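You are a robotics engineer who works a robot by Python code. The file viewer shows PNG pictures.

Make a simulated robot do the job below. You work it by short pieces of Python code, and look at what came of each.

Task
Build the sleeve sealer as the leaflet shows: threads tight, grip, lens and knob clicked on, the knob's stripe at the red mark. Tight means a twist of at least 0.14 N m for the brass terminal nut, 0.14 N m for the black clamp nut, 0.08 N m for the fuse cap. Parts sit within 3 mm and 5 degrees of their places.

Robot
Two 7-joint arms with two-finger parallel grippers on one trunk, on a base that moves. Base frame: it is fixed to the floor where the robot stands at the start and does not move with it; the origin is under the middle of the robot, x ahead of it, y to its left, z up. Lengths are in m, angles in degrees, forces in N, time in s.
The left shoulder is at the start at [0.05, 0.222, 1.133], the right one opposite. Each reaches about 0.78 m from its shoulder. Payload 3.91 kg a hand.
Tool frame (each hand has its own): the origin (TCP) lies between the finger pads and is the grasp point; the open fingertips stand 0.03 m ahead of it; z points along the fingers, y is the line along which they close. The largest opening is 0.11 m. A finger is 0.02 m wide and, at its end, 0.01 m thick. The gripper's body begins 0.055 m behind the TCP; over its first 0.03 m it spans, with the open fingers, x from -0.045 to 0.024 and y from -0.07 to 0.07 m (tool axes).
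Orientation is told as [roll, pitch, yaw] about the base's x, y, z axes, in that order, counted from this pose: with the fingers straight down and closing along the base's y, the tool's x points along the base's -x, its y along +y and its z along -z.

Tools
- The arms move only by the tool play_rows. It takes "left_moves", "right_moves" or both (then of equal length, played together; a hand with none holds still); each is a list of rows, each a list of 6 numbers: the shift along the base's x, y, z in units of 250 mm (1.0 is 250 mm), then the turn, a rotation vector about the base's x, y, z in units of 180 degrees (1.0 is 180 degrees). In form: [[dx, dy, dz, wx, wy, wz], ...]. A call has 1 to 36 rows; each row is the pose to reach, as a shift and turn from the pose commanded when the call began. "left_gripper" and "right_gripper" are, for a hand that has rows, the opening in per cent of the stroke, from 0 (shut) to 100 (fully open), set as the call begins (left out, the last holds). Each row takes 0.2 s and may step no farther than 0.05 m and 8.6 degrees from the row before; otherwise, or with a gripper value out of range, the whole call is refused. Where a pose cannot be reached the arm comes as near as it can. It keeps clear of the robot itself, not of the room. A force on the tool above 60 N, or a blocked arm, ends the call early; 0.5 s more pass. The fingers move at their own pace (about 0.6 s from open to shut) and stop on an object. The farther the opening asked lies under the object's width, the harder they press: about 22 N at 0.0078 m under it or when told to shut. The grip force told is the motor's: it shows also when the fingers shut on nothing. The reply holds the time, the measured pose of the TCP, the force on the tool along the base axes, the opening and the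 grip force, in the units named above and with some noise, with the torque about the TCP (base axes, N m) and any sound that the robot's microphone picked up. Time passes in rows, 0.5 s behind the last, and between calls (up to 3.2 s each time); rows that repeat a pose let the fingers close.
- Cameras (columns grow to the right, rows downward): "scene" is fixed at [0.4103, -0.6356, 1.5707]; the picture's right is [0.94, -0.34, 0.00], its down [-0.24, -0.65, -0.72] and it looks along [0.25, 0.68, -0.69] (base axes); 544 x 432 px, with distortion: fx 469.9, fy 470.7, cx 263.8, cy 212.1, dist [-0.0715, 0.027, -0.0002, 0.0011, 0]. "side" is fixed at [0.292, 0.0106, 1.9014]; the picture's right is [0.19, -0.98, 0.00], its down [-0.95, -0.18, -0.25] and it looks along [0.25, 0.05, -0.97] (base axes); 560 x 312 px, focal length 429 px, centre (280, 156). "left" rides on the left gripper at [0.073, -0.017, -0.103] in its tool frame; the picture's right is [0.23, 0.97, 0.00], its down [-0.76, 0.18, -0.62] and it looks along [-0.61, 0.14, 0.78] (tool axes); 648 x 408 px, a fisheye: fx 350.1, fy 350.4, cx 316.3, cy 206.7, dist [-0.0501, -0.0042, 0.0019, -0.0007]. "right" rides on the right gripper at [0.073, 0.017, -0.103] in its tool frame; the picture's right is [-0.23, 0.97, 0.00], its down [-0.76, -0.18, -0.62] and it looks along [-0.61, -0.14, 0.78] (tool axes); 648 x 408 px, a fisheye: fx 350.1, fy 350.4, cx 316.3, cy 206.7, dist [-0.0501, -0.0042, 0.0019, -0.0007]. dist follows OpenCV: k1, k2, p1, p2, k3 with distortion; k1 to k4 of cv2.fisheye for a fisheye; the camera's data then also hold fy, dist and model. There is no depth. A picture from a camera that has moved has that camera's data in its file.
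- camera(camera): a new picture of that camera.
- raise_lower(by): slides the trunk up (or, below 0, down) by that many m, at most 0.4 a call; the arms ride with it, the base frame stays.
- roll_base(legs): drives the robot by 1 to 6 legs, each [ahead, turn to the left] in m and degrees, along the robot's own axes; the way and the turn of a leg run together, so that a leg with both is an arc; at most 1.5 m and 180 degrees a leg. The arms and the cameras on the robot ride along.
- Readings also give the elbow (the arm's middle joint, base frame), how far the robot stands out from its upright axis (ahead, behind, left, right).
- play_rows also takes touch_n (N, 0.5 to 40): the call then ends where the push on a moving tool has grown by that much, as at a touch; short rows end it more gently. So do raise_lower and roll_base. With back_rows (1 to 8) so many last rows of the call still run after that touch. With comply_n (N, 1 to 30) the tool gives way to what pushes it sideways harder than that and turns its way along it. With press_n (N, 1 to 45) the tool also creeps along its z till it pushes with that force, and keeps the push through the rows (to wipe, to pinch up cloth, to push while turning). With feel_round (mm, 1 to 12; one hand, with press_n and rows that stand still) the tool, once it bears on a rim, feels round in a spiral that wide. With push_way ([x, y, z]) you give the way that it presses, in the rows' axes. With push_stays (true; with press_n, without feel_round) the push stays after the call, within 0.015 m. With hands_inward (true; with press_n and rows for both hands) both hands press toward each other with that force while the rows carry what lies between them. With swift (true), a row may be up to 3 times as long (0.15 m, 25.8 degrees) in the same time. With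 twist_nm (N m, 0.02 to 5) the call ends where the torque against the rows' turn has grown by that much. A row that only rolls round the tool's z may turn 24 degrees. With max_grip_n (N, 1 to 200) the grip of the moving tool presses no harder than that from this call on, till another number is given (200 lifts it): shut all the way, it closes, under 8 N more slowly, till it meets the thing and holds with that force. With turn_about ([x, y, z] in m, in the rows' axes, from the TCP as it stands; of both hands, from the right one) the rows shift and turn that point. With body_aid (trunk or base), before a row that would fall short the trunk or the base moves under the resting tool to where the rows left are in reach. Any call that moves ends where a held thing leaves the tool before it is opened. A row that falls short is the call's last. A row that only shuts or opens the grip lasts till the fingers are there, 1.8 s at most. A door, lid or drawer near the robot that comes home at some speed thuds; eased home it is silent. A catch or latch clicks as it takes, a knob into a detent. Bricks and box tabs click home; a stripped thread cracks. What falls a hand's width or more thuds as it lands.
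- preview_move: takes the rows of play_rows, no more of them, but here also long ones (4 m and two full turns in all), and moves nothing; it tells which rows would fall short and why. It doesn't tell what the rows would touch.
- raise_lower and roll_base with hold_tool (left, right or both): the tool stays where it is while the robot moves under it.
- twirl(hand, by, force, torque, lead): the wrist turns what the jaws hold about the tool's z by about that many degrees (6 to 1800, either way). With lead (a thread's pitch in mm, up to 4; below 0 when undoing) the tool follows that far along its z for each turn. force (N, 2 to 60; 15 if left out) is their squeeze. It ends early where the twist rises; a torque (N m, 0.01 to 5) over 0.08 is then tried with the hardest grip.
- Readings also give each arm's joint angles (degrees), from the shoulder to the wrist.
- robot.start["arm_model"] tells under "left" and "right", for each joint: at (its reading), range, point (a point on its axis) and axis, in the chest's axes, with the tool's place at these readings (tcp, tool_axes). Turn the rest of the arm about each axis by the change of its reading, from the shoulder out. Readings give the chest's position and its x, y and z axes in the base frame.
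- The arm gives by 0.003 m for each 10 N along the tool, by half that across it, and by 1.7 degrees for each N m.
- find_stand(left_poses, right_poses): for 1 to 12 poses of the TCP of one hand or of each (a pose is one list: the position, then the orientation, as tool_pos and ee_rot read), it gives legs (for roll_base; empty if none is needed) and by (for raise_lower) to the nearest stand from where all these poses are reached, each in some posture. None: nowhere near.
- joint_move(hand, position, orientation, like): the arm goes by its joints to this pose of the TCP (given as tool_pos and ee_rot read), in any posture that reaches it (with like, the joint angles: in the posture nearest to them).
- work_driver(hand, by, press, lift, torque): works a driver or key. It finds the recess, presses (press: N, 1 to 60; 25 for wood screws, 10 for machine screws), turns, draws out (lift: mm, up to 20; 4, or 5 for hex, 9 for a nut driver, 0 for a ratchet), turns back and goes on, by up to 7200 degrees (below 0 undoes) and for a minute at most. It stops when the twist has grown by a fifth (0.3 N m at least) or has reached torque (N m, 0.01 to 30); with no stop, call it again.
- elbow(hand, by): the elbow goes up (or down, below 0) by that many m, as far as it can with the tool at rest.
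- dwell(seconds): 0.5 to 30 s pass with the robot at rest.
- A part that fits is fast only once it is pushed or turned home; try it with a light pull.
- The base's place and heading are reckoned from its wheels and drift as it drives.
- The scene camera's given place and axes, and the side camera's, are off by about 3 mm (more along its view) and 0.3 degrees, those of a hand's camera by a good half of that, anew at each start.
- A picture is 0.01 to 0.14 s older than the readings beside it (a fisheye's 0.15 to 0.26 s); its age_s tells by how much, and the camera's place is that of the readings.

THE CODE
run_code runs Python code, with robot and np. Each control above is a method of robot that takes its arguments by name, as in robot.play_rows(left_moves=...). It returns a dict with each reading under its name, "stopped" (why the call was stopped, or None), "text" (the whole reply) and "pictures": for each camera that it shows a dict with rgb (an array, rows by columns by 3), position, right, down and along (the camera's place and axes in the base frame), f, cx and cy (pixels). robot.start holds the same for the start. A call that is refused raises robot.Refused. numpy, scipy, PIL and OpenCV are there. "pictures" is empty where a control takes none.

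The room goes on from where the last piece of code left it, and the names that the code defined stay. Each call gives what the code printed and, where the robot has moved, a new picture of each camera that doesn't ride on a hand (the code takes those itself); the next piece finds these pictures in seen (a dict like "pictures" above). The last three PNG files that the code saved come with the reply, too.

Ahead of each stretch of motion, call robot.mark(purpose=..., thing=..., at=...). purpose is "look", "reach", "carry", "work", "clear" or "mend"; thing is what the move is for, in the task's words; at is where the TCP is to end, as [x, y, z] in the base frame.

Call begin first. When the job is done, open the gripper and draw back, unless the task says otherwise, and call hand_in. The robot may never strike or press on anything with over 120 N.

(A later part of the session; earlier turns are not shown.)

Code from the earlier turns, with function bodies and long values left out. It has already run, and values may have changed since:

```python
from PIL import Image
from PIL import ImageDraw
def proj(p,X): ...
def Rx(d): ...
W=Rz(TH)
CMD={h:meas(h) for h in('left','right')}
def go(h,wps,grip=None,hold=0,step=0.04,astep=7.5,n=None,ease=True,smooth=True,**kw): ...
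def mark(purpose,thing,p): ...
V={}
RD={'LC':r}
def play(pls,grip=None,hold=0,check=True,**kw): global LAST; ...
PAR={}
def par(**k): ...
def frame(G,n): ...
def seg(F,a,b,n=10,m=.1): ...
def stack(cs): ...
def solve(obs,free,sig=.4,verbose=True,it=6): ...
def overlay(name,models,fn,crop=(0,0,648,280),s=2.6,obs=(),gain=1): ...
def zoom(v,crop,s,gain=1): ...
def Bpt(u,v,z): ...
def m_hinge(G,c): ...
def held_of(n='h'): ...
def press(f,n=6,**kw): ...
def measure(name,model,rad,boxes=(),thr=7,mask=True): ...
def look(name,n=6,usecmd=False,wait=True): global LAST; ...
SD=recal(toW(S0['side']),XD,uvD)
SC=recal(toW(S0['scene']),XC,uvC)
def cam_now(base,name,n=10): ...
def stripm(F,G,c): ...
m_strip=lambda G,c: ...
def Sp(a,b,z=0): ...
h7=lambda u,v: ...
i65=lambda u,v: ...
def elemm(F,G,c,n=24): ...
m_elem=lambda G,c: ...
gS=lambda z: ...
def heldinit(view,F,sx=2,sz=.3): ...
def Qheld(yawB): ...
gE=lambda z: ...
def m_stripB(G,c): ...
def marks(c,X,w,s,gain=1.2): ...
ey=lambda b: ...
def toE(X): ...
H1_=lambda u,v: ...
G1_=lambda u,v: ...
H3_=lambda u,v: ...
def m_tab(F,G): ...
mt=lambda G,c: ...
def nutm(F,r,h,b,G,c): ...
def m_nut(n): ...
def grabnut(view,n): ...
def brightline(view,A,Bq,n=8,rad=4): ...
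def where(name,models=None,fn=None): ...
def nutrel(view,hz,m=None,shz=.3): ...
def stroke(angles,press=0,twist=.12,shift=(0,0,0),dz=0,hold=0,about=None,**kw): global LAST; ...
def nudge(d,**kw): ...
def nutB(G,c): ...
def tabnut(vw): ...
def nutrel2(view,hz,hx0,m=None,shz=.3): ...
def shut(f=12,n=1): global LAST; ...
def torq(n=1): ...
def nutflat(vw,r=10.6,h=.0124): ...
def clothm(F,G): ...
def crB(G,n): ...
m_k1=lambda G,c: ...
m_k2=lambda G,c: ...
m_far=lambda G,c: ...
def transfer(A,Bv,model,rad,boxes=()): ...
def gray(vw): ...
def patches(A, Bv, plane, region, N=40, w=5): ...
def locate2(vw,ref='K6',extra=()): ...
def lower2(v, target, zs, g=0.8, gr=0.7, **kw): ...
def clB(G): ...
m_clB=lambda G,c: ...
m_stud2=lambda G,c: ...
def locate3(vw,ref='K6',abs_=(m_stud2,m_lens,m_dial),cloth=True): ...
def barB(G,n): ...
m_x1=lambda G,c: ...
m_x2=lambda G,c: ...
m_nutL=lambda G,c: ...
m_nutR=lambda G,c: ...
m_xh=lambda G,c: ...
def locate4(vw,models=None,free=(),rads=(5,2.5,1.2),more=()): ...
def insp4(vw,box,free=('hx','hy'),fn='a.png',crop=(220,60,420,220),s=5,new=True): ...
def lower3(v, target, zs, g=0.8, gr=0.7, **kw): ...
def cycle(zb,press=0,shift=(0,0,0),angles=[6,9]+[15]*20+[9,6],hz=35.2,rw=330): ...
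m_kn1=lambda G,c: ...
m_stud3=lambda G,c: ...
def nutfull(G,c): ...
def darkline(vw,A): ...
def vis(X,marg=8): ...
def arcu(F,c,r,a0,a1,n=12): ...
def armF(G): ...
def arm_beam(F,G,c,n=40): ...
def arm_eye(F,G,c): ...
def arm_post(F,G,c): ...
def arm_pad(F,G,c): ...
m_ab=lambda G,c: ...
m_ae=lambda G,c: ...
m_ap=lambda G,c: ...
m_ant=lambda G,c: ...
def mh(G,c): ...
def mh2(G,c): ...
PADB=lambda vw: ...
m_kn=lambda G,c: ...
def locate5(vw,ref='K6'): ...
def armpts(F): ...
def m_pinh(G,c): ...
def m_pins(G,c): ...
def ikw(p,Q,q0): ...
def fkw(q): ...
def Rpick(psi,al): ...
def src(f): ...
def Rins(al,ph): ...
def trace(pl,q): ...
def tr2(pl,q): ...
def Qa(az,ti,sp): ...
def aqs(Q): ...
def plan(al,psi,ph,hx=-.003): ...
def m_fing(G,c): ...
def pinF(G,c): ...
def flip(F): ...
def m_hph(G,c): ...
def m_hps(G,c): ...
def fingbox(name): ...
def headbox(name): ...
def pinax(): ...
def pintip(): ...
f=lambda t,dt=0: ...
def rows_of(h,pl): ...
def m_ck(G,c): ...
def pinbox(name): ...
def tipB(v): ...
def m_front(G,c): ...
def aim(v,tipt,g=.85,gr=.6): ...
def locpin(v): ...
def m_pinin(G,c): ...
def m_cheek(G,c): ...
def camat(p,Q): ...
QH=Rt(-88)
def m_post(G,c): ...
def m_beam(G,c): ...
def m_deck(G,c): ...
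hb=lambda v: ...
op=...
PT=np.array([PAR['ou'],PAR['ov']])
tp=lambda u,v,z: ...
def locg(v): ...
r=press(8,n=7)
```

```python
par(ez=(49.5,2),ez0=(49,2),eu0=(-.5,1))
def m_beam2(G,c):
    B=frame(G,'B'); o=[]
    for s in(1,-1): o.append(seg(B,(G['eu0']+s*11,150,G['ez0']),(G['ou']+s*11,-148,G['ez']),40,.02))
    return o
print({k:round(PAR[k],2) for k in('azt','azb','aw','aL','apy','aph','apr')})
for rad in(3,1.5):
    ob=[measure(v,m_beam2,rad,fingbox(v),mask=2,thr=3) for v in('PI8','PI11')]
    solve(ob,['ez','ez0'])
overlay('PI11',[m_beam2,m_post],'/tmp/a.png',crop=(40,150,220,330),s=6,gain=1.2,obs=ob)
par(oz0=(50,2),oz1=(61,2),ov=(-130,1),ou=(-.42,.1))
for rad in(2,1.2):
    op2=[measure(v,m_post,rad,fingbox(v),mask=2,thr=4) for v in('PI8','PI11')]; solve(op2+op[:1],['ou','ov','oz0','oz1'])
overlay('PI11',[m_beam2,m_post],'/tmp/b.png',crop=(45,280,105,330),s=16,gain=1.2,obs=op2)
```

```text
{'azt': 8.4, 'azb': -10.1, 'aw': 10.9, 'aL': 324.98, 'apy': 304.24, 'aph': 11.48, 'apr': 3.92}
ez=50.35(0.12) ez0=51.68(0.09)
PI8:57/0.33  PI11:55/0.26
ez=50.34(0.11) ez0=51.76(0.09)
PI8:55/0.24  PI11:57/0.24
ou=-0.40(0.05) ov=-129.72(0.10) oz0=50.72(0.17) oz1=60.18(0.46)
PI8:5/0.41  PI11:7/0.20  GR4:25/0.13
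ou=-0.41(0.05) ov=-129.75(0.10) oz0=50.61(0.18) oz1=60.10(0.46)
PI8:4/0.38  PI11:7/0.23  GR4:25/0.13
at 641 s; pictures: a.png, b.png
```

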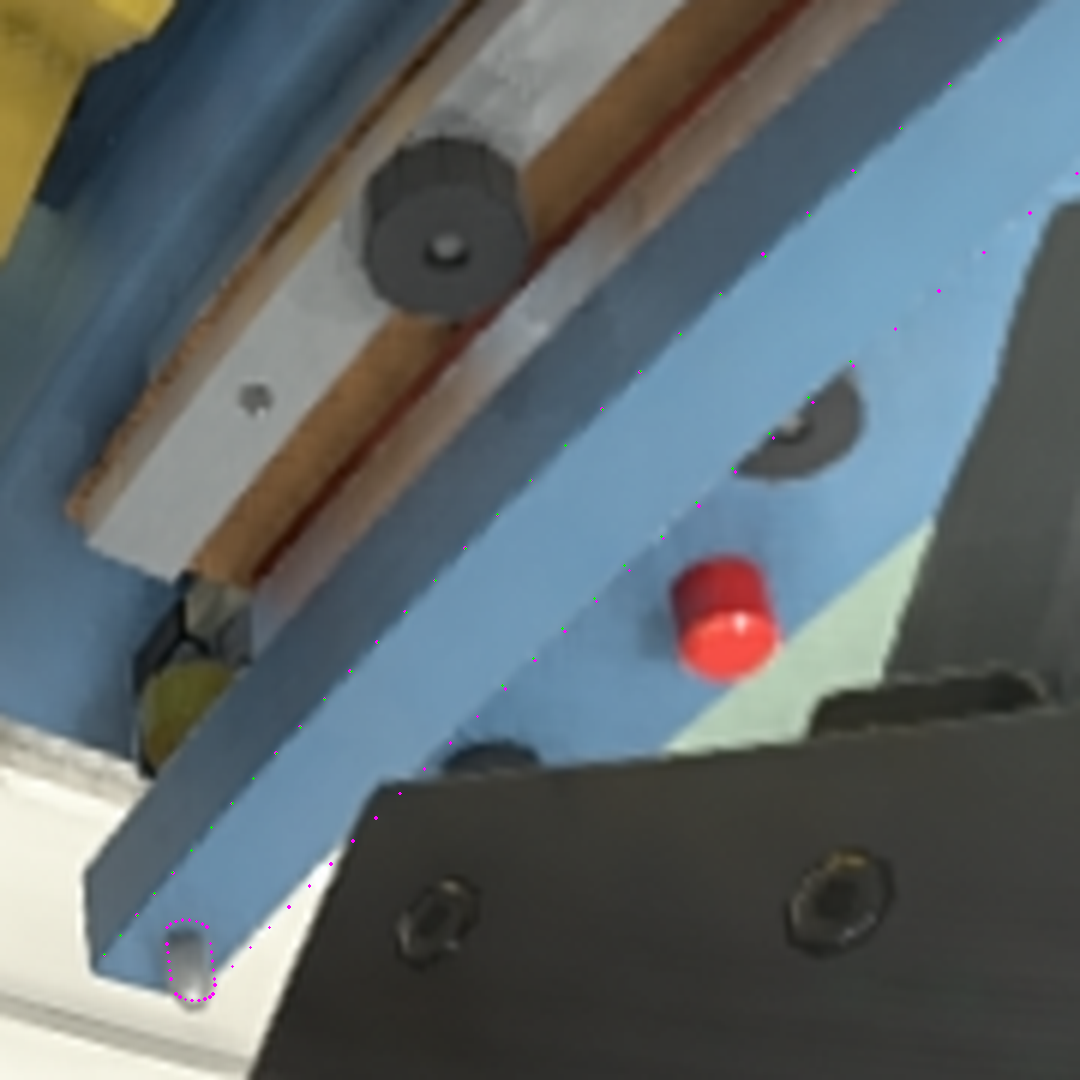

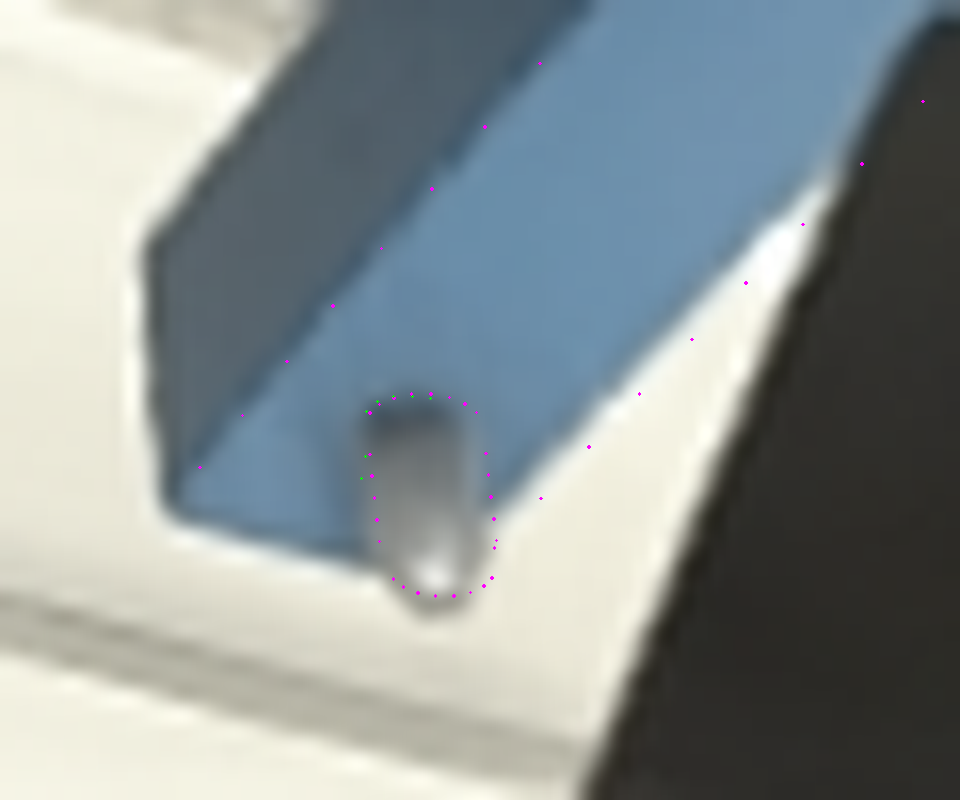

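```python
pc,Qc=CMD['right']; endp=np.array([.56,-.24,1.05])
mark('clear','green grip',endp)
r=play({'right':[(pc+[0,0,z],Qc) for z in(.0012,.0015,.008,.028,.05)]},{'right':.06})
look('E1',wait=False)
r=go('right',[(np.array([.545,-.10,1.045]),Qc),(endp,Qc)])
print([l for l in r['text'].split('\n') if 'heard' in l])
zoom(V['E1'],(100,0,560,260),3,1.2).save('/tmp/a.png')
def avg(n,k=8):
    ps=[robot.camera(camera=n)['pictures'][n] for _ in range(k)]; v=dict(ps[0]); v['rgb']=np.mean([np.asarray(x['rgb'],float) for x in ps],0); return v
sd=avg('side'); sc=avg('scene')
zoom(sd,(95,120,275,235),7.5,1.2).save('/tmp/b.png'); zoom(sc,(90,95,250,240),7.5,1.2).save('/tmp/c.png')
```

```text
t 642.3 stopped: None
right pos [ 0.53 -0.02  1.01] d_cmd mm [ 0.   1.9 -3. ] drot [ 0.   -0.15 -0.61] F [-1.1 -0.2 -0.1] T [ 0.    0.01 -0.01] open 0.0599 grip 0.1 q [93.7, 55.1, -98.4, 129.8, -91.8, 84.7, -5.1]
  >> right joints allow a turn about the tool's z of: [170.0, -160.0]
E1 read [ 532.46  -23.53 1012.76] vs cmd mm [-0.13  1.71 -3.21] rot [ 0.   -0.1  -0.55] F []
t 644.4 stopped: None
right pos [ 0.56 -0.24  1.05] d_cmd mm [-2.2  0.7 -3.1] drot [ 0.   -0.05 -0.61] F [ 0.1 -0.7 -0.3] T [-0.01  0.04  0.01] open 0.0599 grip 0.1 q [95.2, 93.9, -91.9, 122.4, -88.5, 93.0, -51.2]
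  >> right joints allow a turn about the tool's z of: [220.0, -120.0]
[]
at 644 s; pictures: scene, side, a.png, b.png, c.png
```

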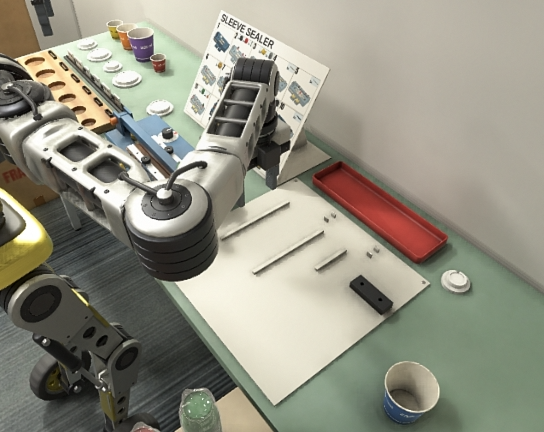

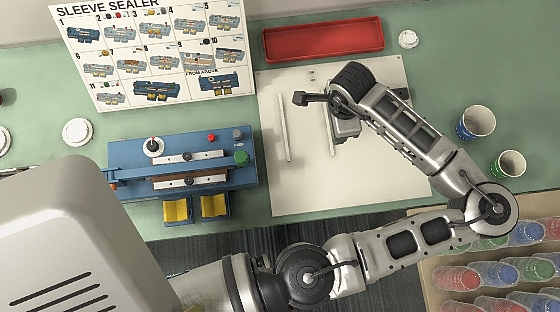

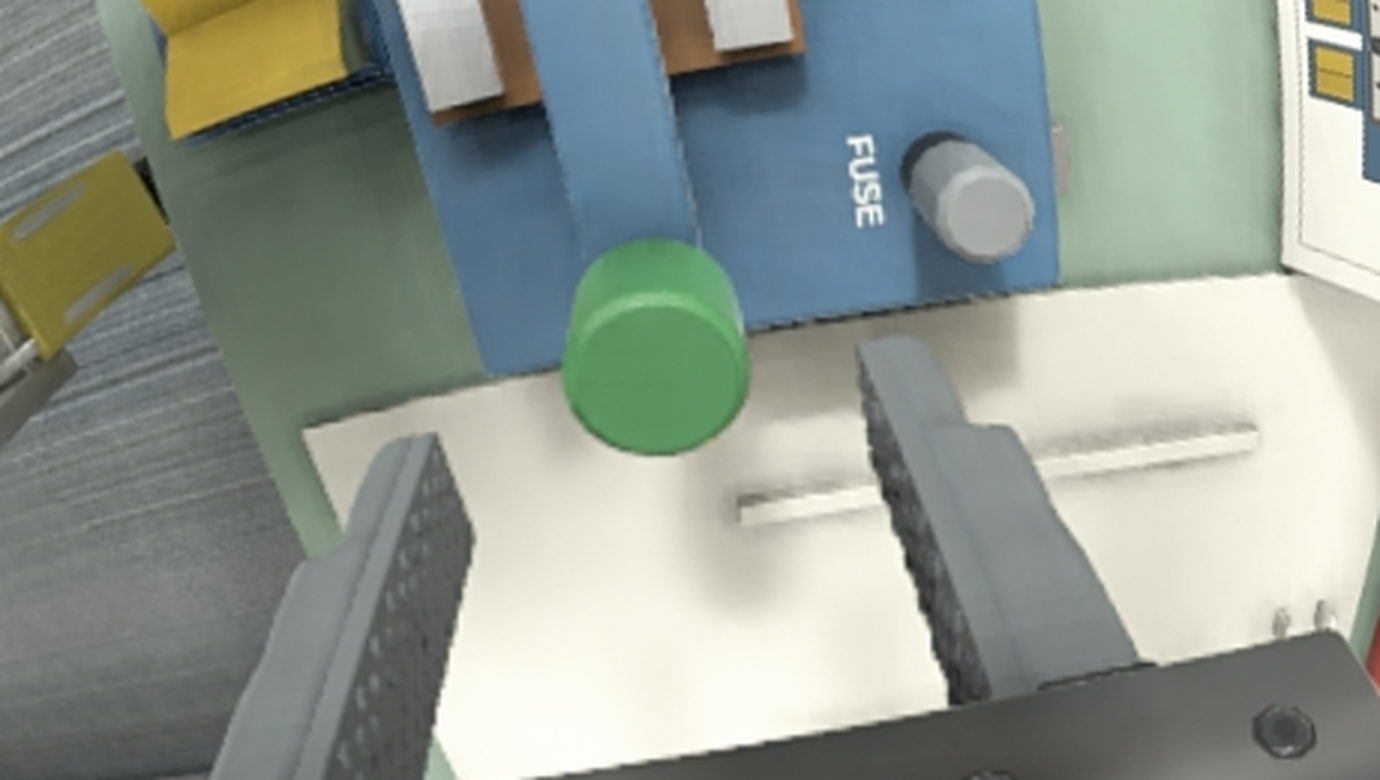

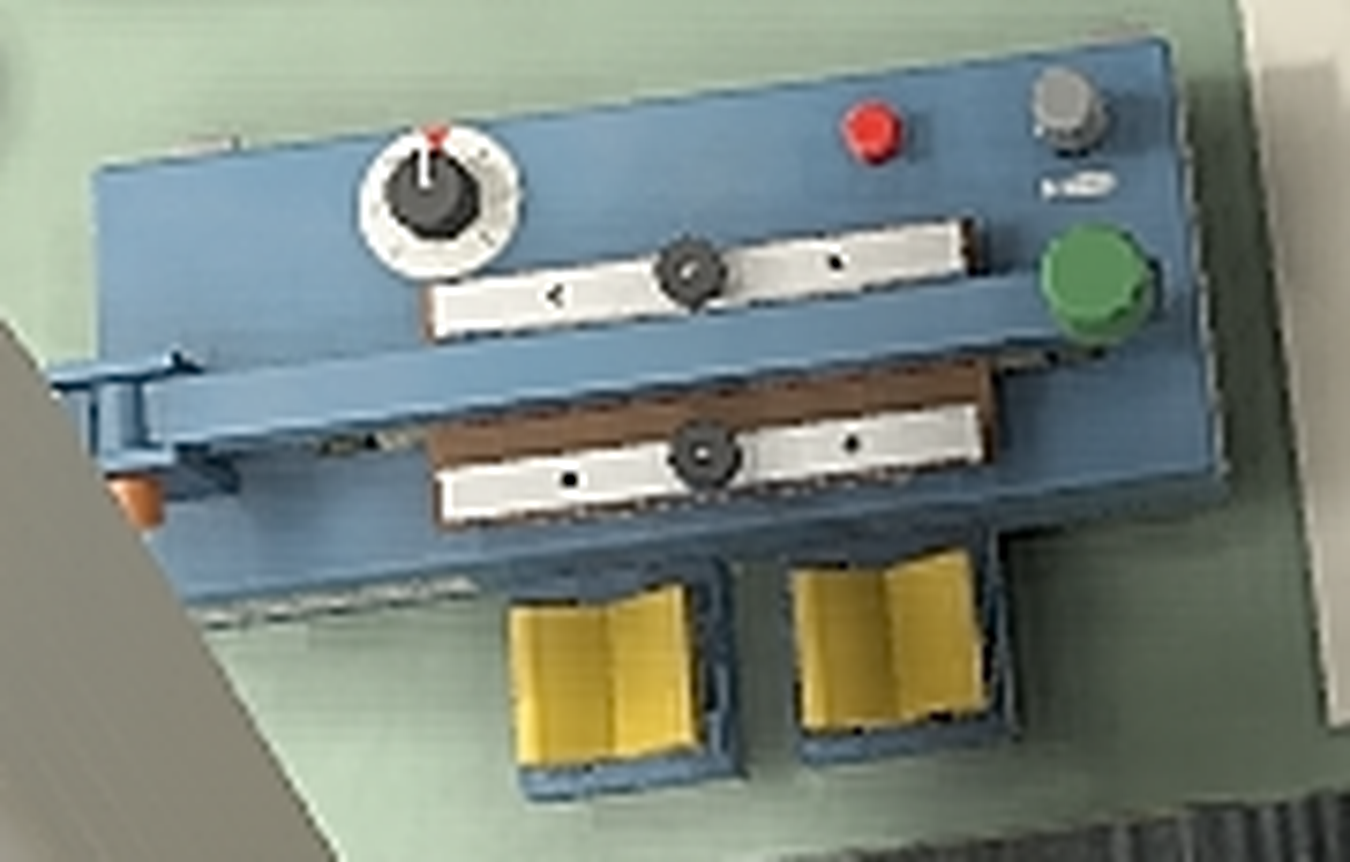

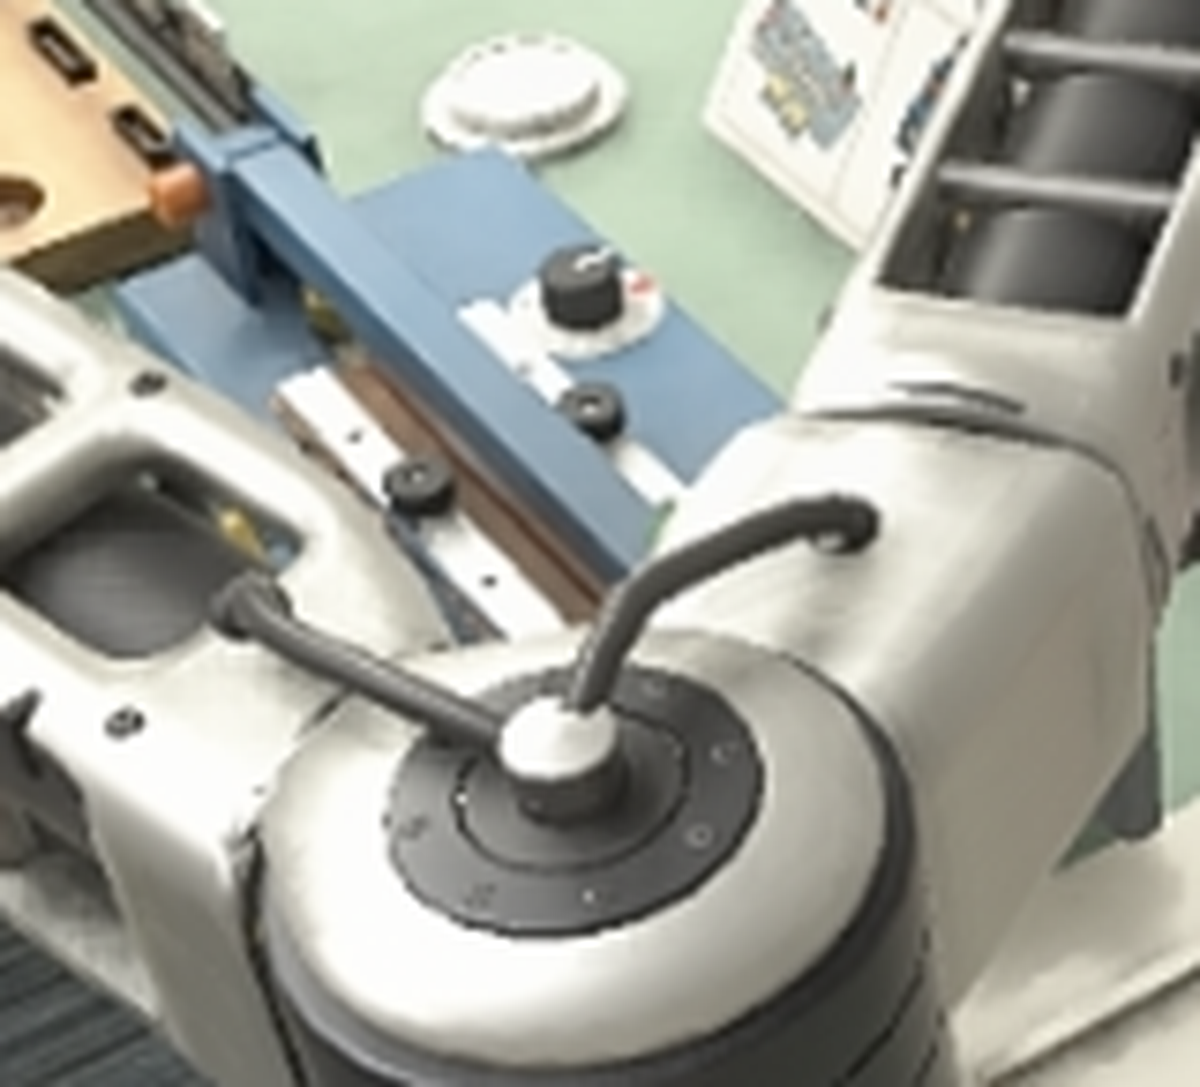

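```python
lf=avg('left',6); zoom(lf,(0,0,648,408),2,1.1).save('/tmp/a.png')
st=robot.start['pictures']
def two(a,b,s):
    A=zoom(a,(0,0,a['rgb'].shape[1],a['rgb'].shape[0]),s); B_=zoom(b,(0,0,b['rgb'].shape[1],b['rgb'].shape[0]),s)
    im=Image.new('RGB',(A.width*2,A.height)); im.paste(A,(0,0)); im.paste(B_,(A.width,0)); return im
two(st['scene'],sc,1.4).save('/tmp/b.png'); two(st['side'],sd,1.4).save('/tmp/c.png')
```

```text
at 644 s; pictures: a.png, b.png, c.png
```

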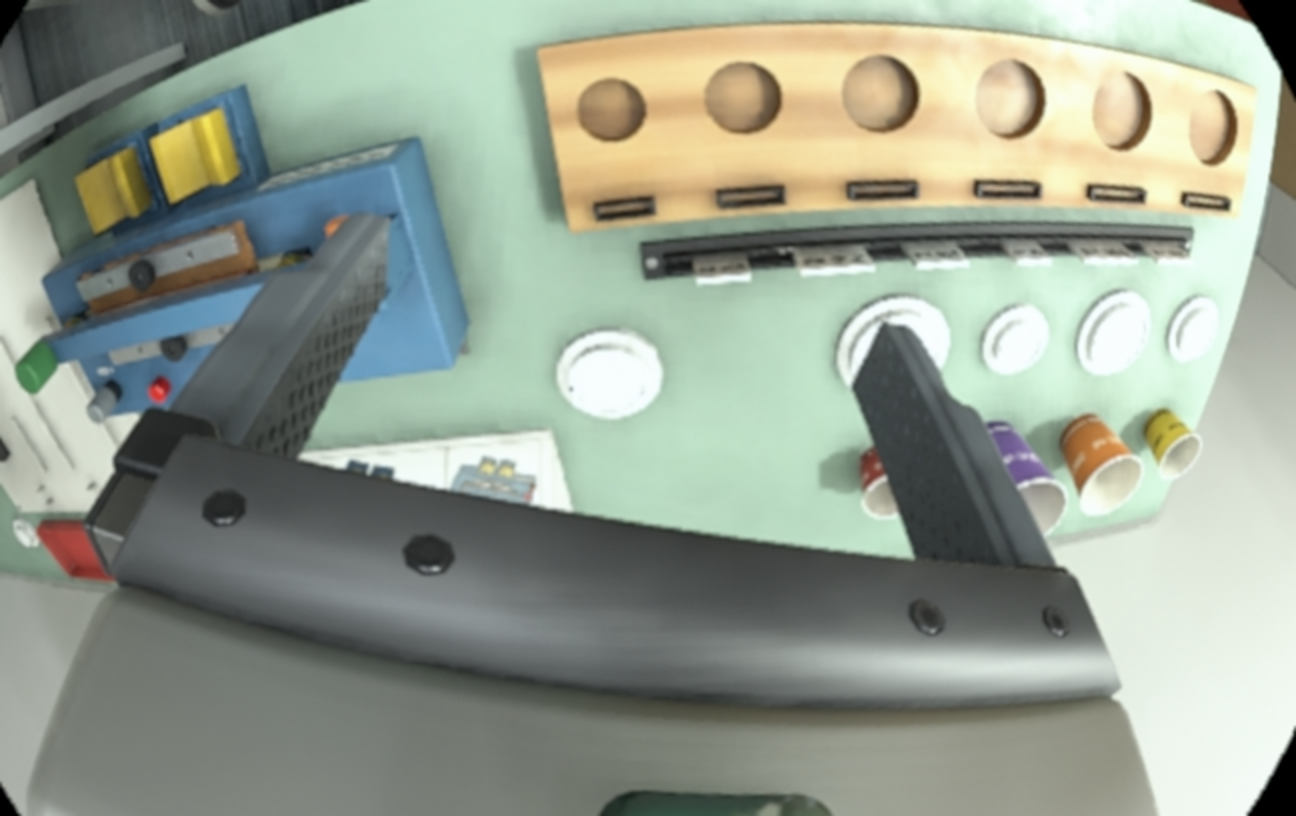

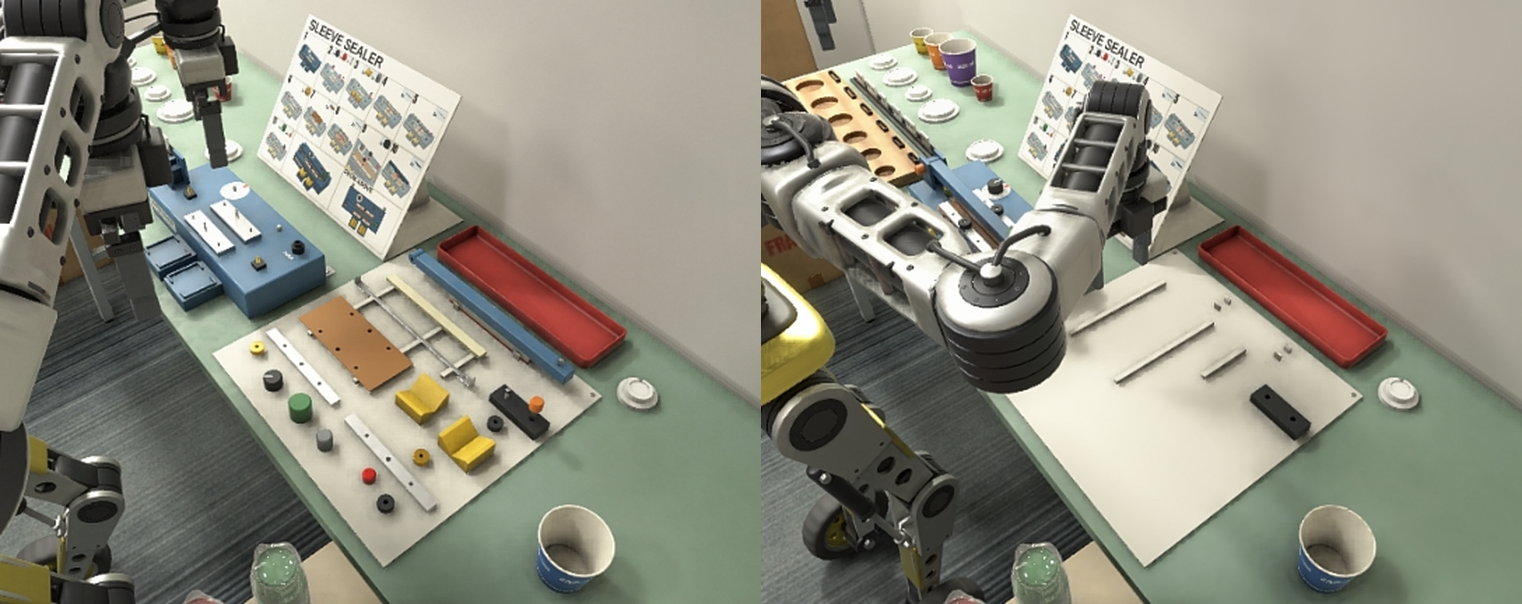

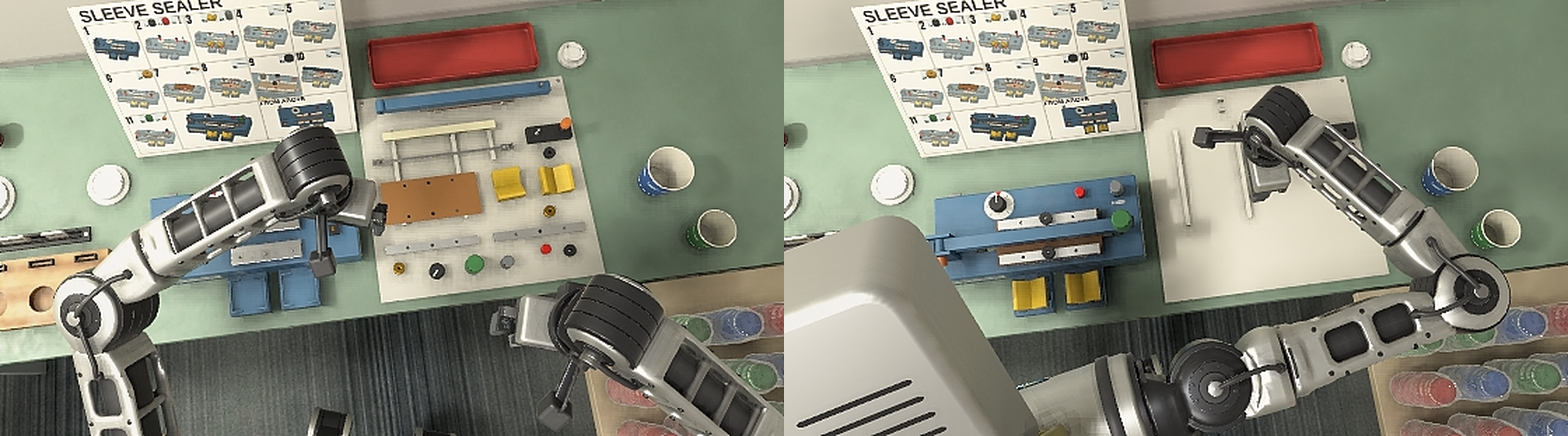

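```python
ims=[]
for C_,n,v in((SC,'scene',sc),(SD,'side',sd)):
    c=dict(cam_now(C_,n)); c['rgb']=v['rgb']
    X=np.vstack([stack(m(PAR,c))[0] for m in(m_pinin,m_hinge)]); uv=proj(c,X); ctr=proj(c,Bpt(-15,175,45)[None])[0].astype(int)
    crop=(ctr[0]-18,ctr[1]-18,ctr[0]+18,ctr[1]+18); s=18; im=zoom(v,crop,s,1.1); d=ImageDraw.Draw(im)
    for x,y in (uv-crop[:2]+.5)*s-.5: d.ellipse((x-2,y-2,x+2,y+2),fill=(255,0,255))
    ims.append(im)
im=Image.new('RGB',(ims[0].width*2,ims[0].height)); im.paste(ims[0],(0,0)); im.paste(ims[1],(ims[0].width,0)); im.save('/tmp/a.png')
```

```text
at 644 s; pictures: a.png
```

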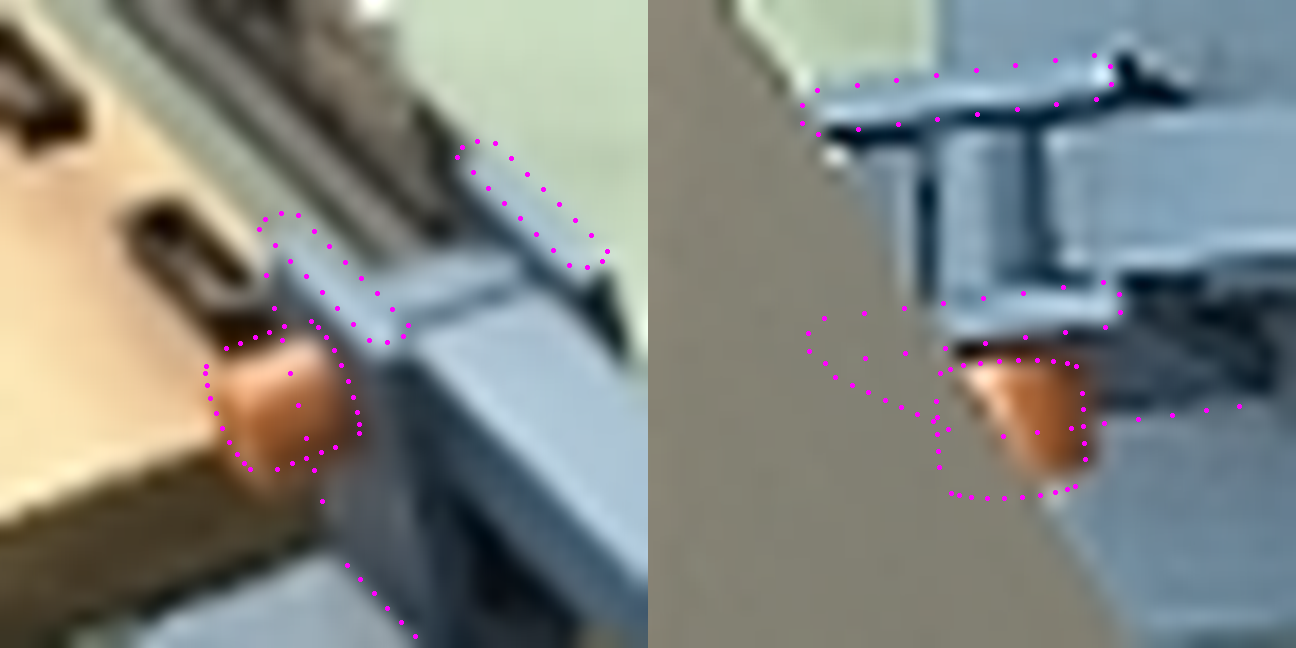

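Request:
hand_in()

```text
Handed in.
```

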